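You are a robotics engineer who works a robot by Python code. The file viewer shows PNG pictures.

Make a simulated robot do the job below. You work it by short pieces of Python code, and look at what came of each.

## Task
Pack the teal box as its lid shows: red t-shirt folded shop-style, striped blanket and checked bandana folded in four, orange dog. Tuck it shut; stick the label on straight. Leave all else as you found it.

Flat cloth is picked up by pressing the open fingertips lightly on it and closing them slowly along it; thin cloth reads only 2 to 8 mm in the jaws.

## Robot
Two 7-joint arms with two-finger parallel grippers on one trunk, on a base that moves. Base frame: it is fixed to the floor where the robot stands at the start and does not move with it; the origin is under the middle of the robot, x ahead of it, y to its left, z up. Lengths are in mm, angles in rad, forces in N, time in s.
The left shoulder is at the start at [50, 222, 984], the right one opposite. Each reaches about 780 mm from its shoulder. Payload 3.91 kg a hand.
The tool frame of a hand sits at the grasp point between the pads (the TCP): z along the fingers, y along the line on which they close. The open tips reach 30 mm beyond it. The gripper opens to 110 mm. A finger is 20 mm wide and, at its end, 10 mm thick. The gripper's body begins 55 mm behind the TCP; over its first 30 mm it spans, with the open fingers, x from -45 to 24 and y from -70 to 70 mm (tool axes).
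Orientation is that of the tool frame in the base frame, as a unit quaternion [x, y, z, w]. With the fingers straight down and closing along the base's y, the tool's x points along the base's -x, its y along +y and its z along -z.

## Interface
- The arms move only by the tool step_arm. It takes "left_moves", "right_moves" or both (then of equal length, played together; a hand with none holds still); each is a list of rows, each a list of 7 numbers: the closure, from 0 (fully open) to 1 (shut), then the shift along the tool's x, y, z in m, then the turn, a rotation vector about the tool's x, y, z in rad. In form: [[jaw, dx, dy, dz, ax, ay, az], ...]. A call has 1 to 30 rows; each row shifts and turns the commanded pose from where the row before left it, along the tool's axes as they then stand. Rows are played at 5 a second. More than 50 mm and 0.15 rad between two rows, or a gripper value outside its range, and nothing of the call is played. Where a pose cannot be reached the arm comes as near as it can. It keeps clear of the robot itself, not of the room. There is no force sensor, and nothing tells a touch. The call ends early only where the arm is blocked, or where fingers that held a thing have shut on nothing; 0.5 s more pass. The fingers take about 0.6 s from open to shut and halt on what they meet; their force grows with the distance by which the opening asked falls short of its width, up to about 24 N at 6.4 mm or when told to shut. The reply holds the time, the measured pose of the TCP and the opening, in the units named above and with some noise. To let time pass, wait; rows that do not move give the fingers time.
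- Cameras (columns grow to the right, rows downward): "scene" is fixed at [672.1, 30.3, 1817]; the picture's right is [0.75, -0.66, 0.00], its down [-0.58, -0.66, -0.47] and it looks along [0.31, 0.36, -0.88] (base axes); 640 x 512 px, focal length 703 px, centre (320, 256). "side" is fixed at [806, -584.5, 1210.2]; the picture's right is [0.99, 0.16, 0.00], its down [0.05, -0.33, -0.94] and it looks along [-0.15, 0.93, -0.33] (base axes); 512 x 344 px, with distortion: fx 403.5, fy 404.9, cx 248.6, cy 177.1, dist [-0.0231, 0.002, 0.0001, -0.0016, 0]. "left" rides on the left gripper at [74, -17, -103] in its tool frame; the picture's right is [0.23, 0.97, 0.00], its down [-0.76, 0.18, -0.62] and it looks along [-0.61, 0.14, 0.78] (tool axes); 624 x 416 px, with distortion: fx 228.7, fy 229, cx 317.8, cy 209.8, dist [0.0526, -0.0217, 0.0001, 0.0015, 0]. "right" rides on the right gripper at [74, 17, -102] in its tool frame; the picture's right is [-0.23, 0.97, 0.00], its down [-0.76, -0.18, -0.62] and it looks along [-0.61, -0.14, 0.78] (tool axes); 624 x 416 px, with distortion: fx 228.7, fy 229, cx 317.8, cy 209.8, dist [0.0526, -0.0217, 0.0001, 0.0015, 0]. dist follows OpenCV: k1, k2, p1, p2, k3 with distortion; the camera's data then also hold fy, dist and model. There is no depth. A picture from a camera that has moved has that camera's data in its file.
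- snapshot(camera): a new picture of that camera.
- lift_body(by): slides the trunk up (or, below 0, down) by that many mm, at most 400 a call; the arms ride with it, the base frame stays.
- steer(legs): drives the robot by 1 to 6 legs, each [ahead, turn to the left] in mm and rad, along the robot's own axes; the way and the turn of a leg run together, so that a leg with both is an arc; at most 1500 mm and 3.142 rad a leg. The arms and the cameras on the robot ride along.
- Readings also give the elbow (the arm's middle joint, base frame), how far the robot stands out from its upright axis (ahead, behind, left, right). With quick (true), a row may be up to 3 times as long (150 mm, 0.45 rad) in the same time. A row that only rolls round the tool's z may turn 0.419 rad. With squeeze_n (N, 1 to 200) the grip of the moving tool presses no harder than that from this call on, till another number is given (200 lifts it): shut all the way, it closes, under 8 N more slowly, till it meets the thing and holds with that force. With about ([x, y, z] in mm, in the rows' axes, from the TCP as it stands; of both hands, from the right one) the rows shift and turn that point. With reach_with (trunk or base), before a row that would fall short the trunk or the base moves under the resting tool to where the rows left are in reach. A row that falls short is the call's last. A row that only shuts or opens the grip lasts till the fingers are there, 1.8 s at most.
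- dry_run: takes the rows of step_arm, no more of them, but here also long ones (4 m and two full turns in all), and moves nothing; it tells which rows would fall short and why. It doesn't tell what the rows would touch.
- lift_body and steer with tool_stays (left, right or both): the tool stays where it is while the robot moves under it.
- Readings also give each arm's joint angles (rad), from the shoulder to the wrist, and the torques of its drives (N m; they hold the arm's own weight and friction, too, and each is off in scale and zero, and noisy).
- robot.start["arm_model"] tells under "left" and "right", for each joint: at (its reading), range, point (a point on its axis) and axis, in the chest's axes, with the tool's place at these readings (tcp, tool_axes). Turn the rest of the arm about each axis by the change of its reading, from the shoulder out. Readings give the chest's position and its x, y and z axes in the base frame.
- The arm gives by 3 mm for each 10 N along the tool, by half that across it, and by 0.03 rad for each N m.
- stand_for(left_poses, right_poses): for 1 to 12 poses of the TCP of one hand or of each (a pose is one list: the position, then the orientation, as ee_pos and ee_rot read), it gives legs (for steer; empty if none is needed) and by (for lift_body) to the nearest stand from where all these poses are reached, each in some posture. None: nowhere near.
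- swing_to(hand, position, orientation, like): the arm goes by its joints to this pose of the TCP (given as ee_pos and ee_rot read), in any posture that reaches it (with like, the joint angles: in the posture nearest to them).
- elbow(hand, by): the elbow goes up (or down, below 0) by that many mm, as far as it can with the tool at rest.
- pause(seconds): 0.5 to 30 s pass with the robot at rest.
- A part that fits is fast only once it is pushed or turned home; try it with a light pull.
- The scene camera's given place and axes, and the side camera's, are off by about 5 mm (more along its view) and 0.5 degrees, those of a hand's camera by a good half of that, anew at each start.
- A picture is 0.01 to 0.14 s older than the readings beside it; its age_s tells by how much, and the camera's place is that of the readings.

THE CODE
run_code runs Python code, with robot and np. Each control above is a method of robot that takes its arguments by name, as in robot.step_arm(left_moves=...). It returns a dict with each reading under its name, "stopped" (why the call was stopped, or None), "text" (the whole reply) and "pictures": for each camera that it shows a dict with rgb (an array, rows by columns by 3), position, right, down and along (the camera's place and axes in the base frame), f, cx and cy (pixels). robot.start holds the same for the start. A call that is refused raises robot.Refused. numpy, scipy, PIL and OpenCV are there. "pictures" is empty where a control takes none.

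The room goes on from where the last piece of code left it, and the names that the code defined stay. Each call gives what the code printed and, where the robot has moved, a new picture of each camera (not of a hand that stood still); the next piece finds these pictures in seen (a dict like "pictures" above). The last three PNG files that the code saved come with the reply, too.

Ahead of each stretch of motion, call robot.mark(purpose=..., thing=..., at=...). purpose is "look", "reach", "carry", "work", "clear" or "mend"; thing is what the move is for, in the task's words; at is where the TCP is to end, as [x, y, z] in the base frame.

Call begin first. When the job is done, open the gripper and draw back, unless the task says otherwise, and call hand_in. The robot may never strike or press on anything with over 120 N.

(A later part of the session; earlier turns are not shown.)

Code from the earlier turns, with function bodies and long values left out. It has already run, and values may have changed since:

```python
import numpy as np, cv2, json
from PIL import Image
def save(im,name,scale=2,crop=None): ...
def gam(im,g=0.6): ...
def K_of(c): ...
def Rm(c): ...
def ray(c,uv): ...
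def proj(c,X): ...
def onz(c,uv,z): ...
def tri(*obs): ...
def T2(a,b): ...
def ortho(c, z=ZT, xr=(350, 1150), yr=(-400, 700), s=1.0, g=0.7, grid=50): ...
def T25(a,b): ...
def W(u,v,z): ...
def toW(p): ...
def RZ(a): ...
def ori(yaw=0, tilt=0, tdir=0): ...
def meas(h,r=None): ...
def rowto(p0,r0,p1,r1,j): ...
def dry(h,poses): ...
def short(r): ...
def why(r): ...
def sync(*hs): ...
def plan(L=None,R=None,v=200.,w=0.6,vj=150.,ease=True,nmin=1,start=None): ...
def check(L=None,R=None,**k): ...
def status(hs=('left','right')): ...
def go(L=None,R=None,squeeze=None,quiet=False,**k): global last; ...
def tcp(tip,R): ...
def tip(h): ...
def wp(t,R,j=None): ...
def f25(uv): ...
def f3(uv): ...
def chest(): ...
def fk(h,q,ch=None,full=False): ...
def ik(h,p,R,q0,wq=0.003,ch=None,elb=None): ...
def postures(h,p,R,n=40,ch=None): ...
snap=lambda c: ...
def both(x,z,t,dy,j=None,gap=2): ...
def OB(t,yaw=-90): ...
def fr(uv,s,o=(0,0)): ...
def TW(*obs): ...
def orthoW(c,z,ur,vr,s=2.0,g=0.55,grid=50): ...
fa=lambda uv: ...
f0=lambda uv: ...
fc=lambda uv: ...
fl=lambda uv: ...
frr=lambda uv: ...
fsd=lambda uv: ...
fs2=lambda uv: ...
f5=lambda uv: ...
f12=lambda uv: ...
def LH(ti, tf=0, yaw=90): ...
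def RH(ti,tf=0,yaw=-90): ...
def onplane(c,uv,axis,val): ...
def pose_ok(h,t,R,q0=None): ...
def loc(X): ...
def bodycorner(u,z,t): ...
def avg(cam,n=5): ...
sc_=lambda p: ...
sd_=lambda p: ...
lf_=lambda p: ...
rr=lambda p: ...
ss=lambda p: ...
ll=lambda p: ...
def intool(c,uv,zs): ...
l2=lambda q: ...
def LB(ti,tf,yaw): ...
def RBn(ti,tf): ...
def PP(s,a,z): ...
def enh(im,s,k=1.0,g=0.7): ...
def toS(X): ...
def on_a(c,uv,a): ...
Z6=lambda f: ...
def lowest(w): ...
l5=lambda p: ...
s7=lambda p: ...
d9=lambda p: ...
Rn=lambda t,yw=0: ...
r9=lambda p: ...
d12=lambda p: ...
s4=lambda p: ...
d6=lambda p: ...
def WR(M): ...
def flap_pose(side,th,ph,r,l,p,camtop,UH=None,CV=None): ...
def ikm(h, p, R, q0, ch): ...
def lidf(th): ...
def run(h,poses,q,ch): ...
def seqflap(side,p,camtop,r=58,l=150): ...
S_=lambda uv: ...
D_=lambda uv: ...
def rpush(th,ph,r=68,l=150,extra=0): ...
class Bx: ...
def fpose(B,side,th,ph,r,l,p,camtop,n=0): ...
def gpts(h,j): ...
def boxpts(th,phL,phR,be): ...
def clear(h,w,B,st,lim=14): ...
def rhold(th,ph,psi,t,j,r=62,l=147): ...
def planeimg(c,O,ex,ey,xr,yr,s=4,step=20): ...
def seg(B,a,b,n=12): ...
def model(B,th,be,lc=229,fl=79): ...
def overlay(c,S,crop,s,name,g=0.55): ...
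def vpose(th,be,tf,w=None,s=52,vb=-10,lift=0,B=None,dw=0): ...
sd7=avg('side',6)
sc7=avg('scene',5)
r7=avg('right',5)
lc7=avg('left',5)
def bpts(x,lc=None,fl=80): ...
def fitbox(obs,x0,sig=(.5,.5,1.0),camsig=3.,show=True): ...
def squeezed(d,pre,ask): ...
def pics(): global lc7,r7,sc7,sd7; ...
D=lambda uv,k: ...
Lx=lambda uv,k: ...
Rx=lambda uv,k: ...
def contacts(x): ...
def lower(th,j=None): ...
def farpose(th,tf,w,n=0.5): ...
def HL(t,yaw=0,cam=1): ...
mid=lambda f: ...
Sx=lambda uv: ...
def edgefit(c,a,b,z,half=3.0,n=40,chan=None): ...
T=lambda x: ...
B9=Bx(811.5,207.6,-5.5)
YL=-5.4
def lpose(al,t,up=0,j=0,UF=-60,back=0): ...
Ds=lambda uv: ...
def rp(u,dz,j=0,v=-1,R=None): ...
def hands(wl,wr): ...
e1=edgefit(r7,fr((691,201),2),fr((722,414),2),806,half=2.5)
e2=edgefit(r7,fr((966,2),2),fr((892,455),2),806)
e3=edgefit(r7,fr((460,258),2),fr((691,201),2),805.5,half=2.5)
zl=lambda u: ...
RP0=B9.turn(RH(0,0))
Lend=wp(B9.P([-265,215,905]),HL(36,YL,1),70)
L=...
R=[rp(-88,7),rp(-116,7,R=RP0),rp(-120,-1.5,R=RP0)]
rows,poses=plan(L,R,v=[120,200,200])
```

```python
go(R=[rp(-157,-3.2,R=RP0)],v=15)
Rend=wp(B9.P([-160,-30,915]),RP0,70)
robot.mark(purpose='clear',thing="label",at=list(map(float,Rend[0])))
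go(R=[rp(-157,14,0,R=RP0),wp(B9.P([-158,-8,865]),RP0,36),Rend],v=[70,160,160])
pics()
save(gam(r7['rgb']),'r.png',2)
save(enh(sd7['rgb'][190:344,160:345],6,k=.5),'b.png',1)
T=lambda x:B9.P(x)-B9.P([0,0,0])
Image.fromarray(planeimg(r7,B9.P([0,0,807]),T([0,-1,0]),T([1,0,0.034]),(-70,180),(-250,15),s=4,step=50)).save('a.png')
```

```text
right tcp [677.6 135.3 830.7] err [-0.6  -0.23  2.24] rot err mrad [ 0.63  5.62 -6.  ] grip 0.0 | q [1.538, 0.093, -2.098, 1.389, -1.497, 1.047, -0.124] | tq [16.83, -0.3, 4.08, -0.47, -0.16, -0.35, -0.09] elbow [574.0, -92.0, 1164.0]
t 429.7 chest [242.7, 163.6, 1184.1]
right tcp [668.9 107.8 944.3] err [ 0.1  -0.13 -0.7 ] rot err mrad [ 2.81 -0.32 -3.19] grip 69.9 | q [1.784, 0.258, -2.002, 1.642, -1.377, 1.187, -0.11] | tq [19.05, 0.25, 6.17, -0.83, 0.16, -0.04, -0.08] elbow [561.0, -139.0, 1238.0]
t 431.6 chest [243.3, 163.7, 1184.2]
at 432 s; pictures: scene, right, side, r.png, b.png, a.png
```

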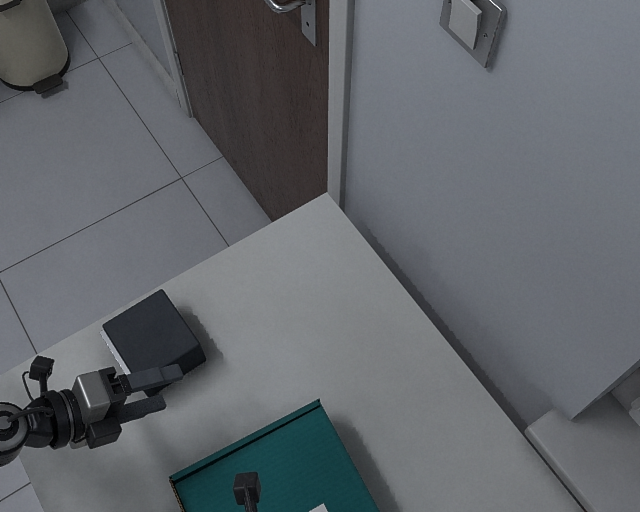

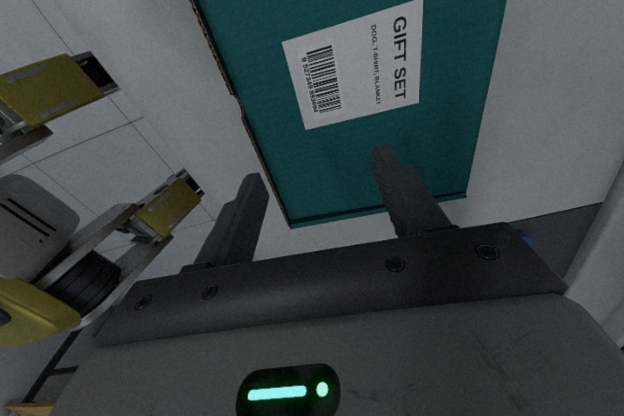

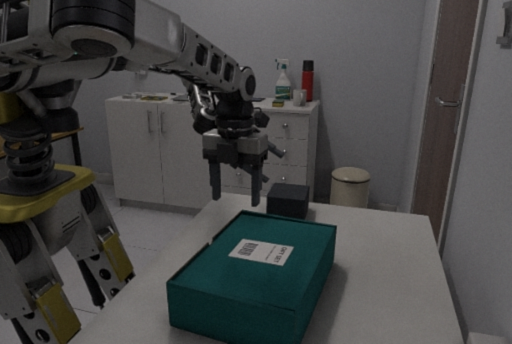

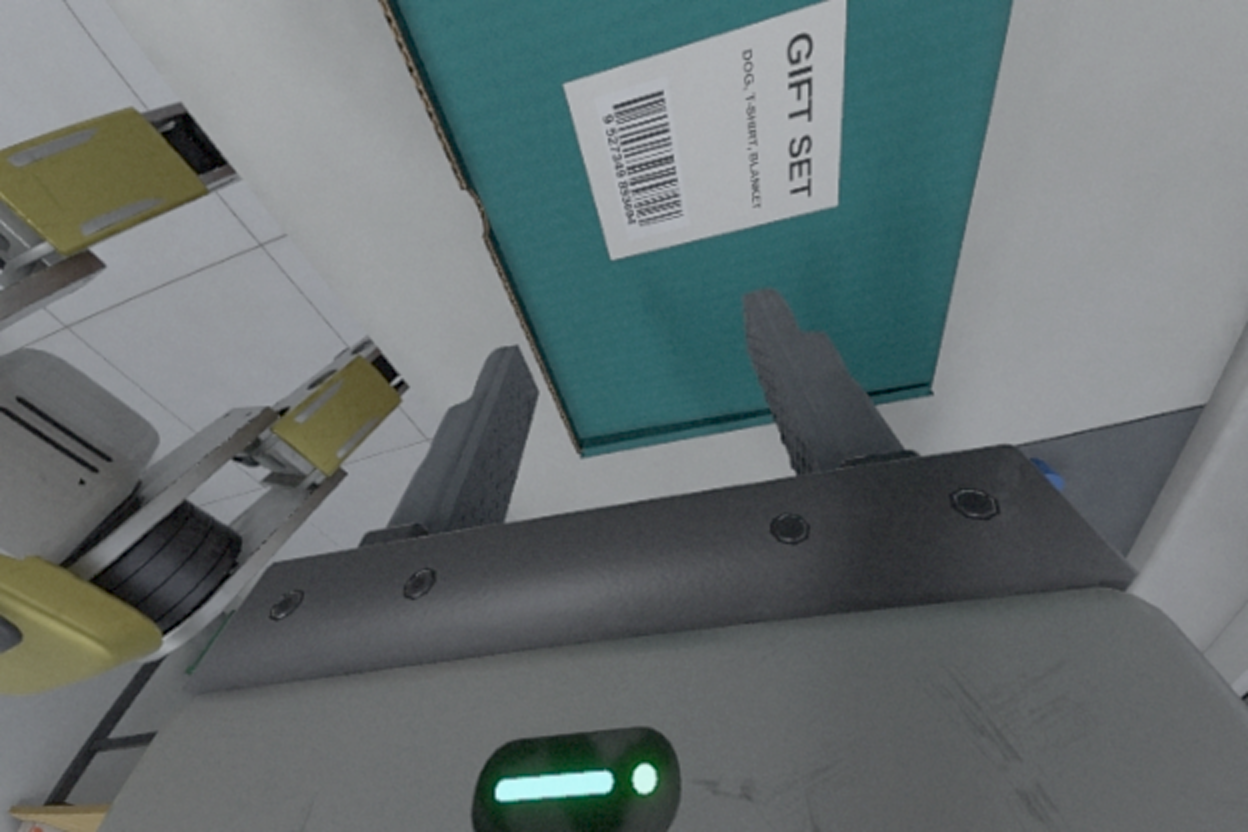

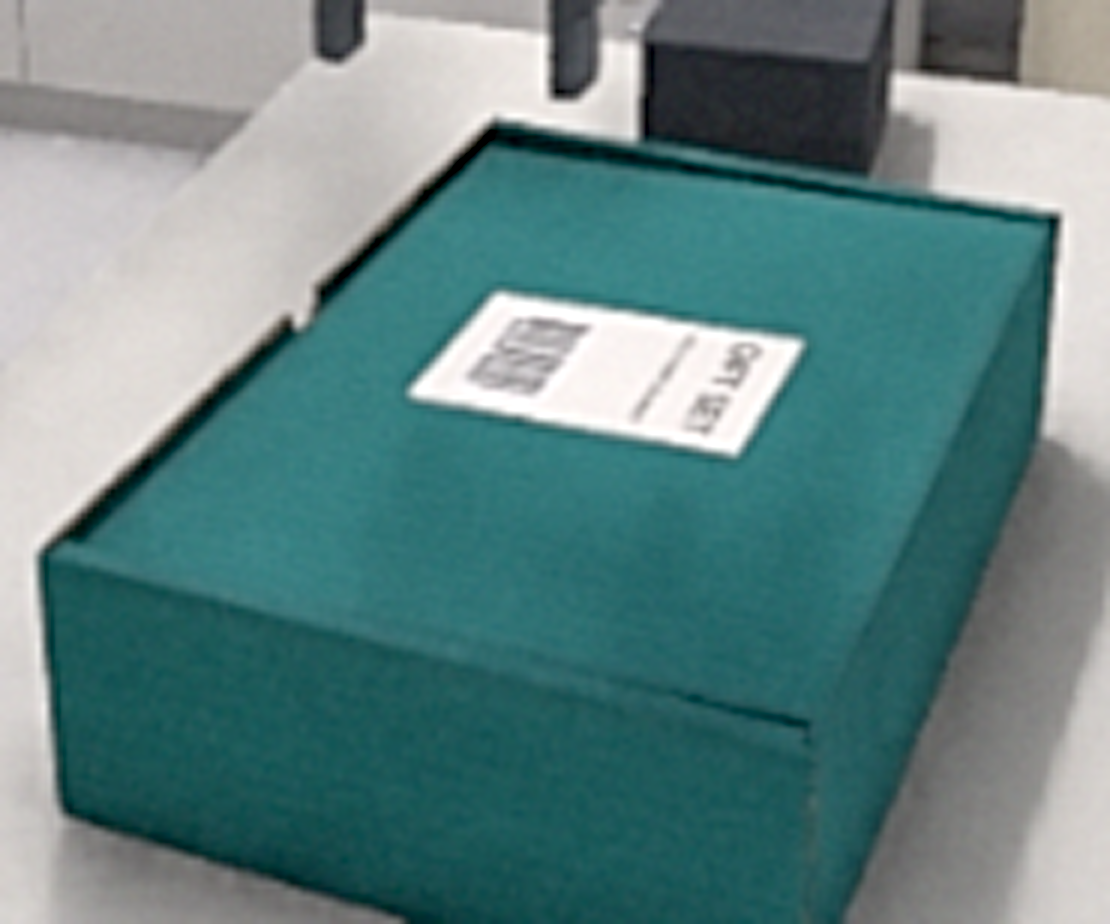

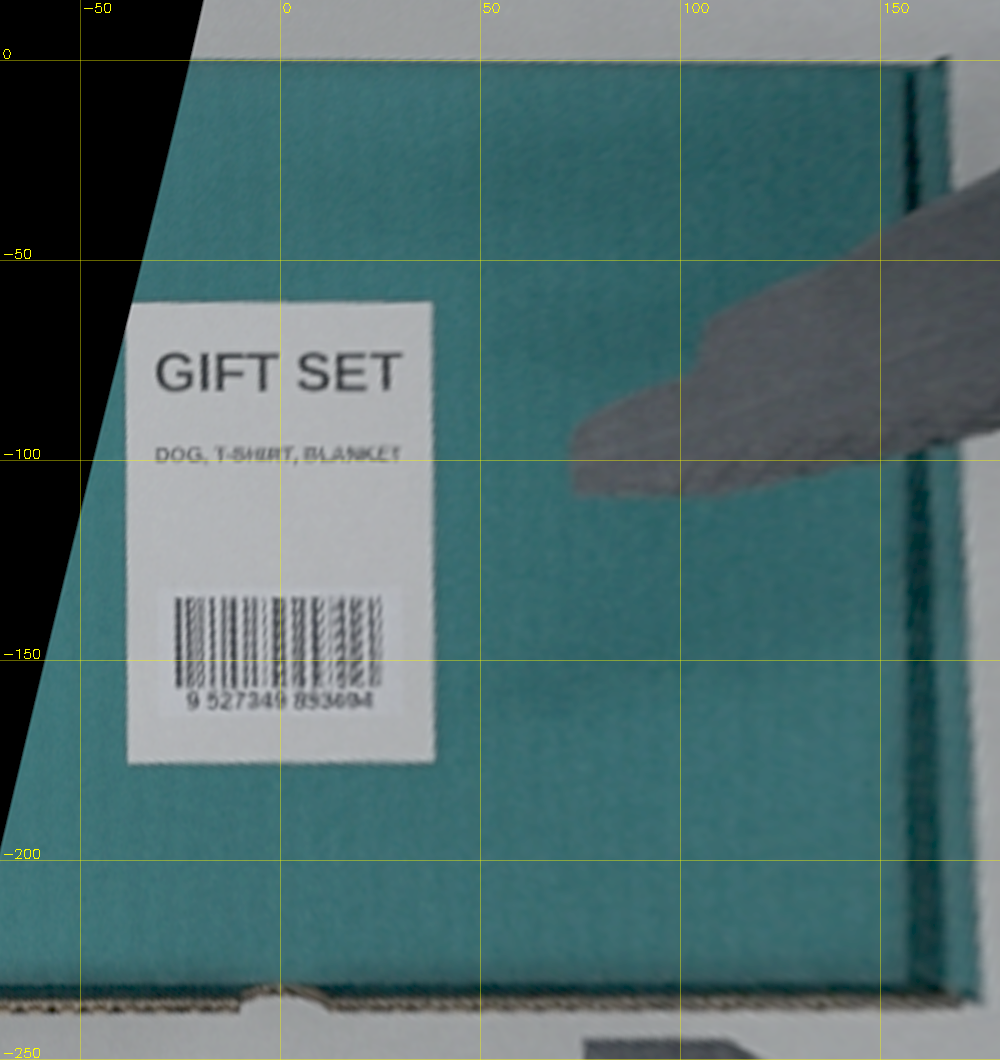

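```python
L=[wp(B9.P([-172,275,945]),HL(17,YL,1),110)]; R=[wp(B9.P([-205,-105,965]),RP0,110)]
robot.mark(purpose='clear',thing="teal box",at=list(map(float,R[0][0])))
sdB=sd7
if check(L=L,R=R,v=160): go(L=L,R=R,v=160)
last=robot.pause(seconds=2)
pics()
st=robot.start['pictures']
Image.fromarray(np.hstack([gam(st['scene']['rgb']),gam(sc7['rgb'])])).save('a.png')
Image.fromarray(np.vstack([np.hstack([gam(st['side']['rgb']),gam(sd7['rgb'])]),np.hstack([cv2.resize(gam(sdB['rgb'][200:344,150:364]),(512,344),interpolation=cv2.INTER_CUBIC),cv2.resize(gam(sd7['rgb'][200:344,150:364]),(512,344),interpolation=cv2.INTER_CUBIC)])])).save('b.png')
save(gam(r7['rgb']),'r.png',2)
```

```text
dry 5 rows: every row is in reach
left tcp [696.5 414.7 954.2] err [-0.67  0.42  0.43] rot err mrad [-1.36 -1.66 -1.5 ] grip 109.6 | q [0.97, 1.415, -1.681, 2.269, -0.595, -0.791, 0.353] | tq [6.66, 3.25, 6.45, 2.22, -0.49, -0.37, -0.11] elbow [380.1, 669.0, 1145.0]
right tcp [607.5  45.  994.7] err [-0.7   0.14 -0.3 ] rot err mrad [ 4.69  3.74 -3.19] grip 109.9 | q [1.943, 0.541, -1.988, 2.016, -1.361, 1.243, -0.038] | tq [17.48, 0.15, 5.98, -1.24, 0.15, -0.05, -0.16] elbow [518.0, -215.0, 1273.0]
t 433.1 chest [243.3, 163.8, 1184.2]
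at 435 s; pictures: scene, right, left, side, a.png, b.png, r.png
```

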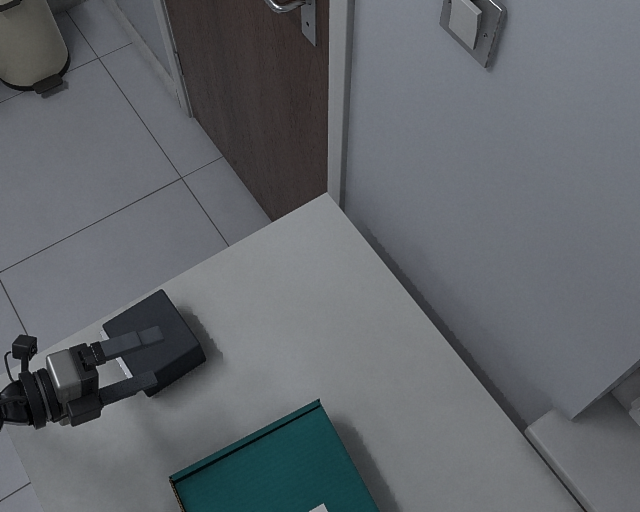

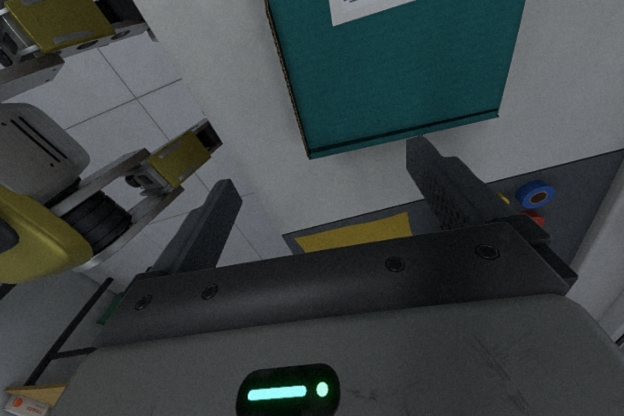

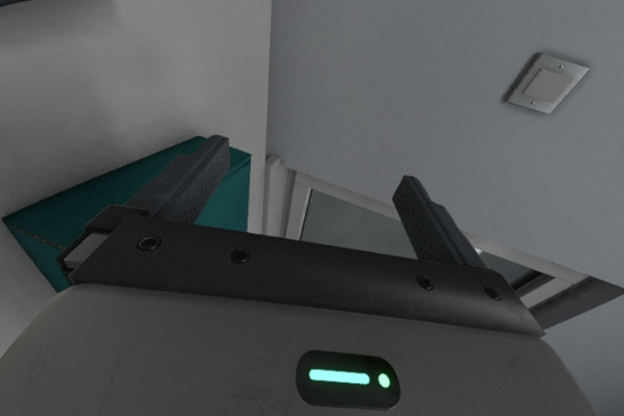

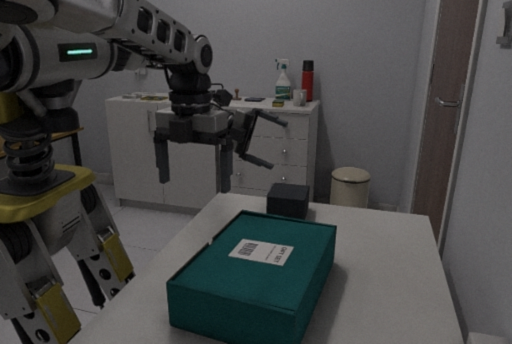

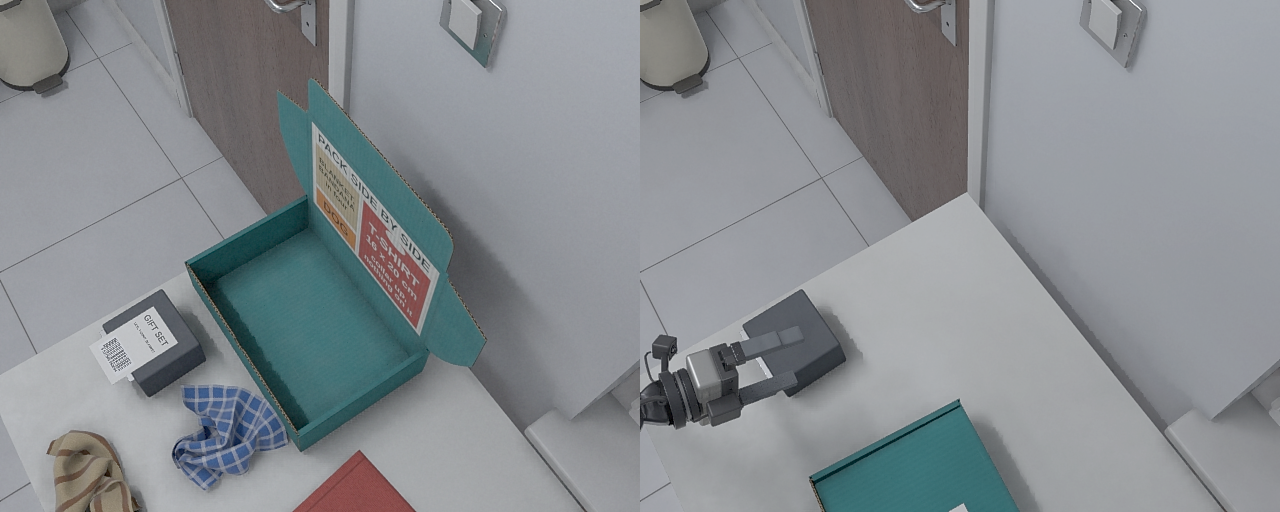

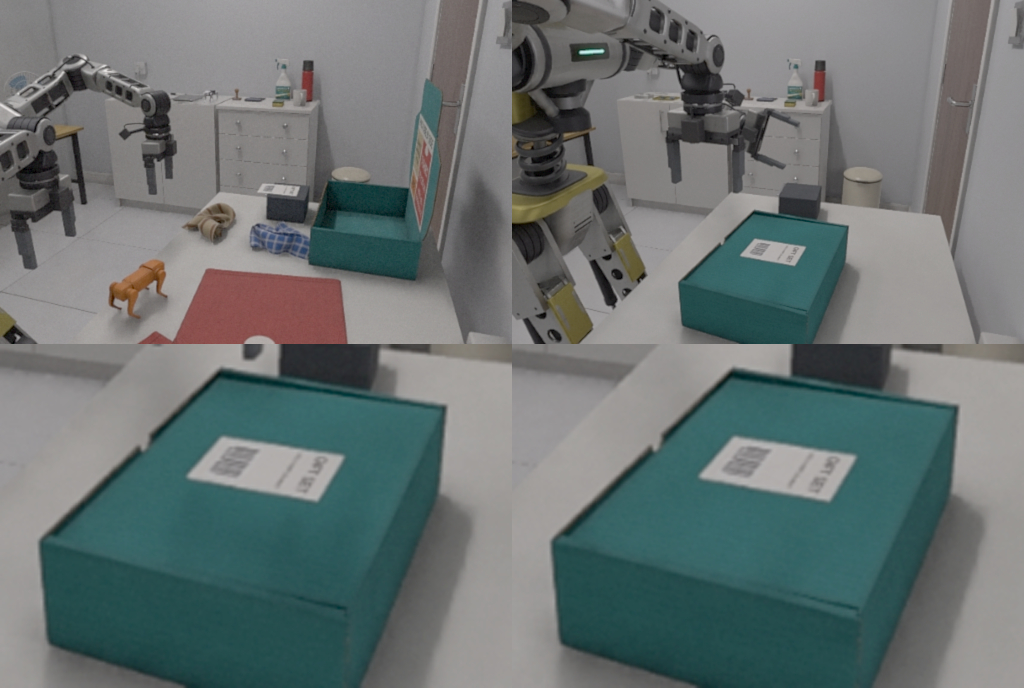

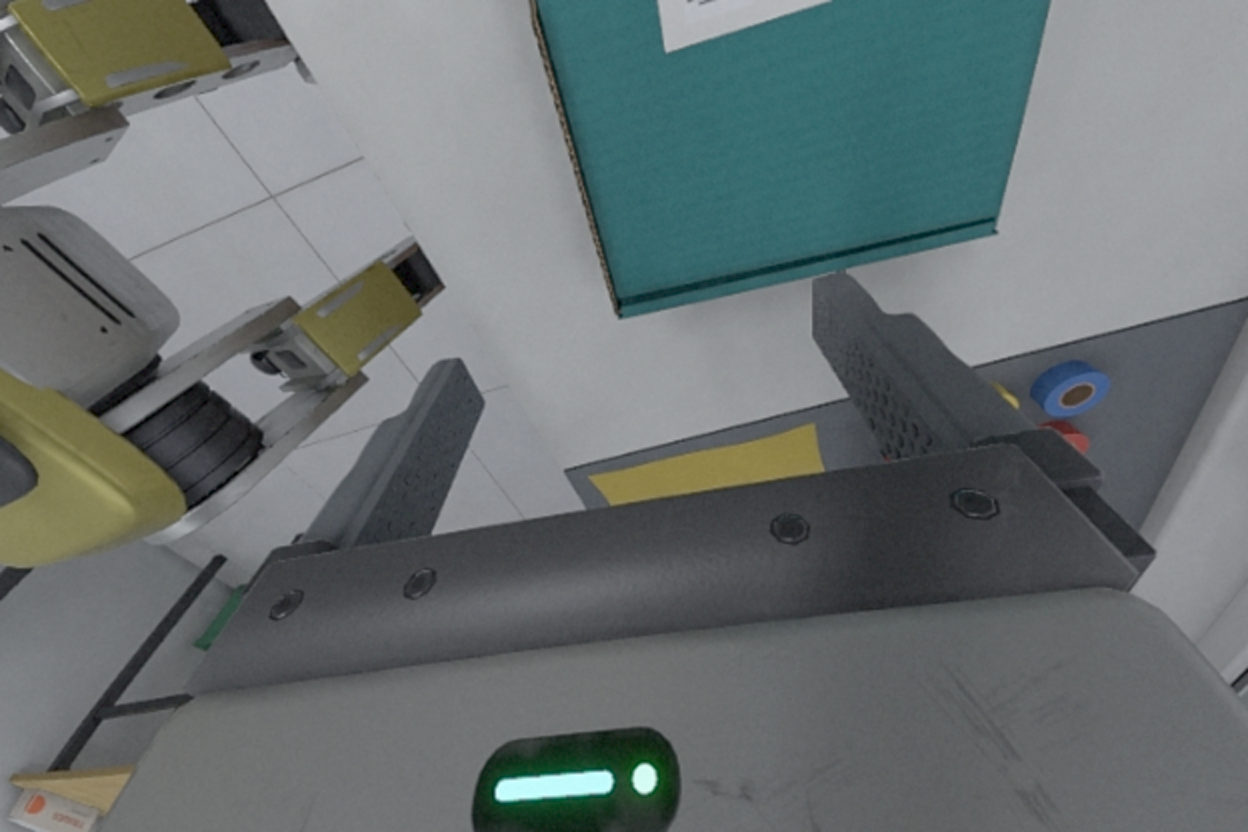

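Request:
hand_in()

```text
Handed in.
```

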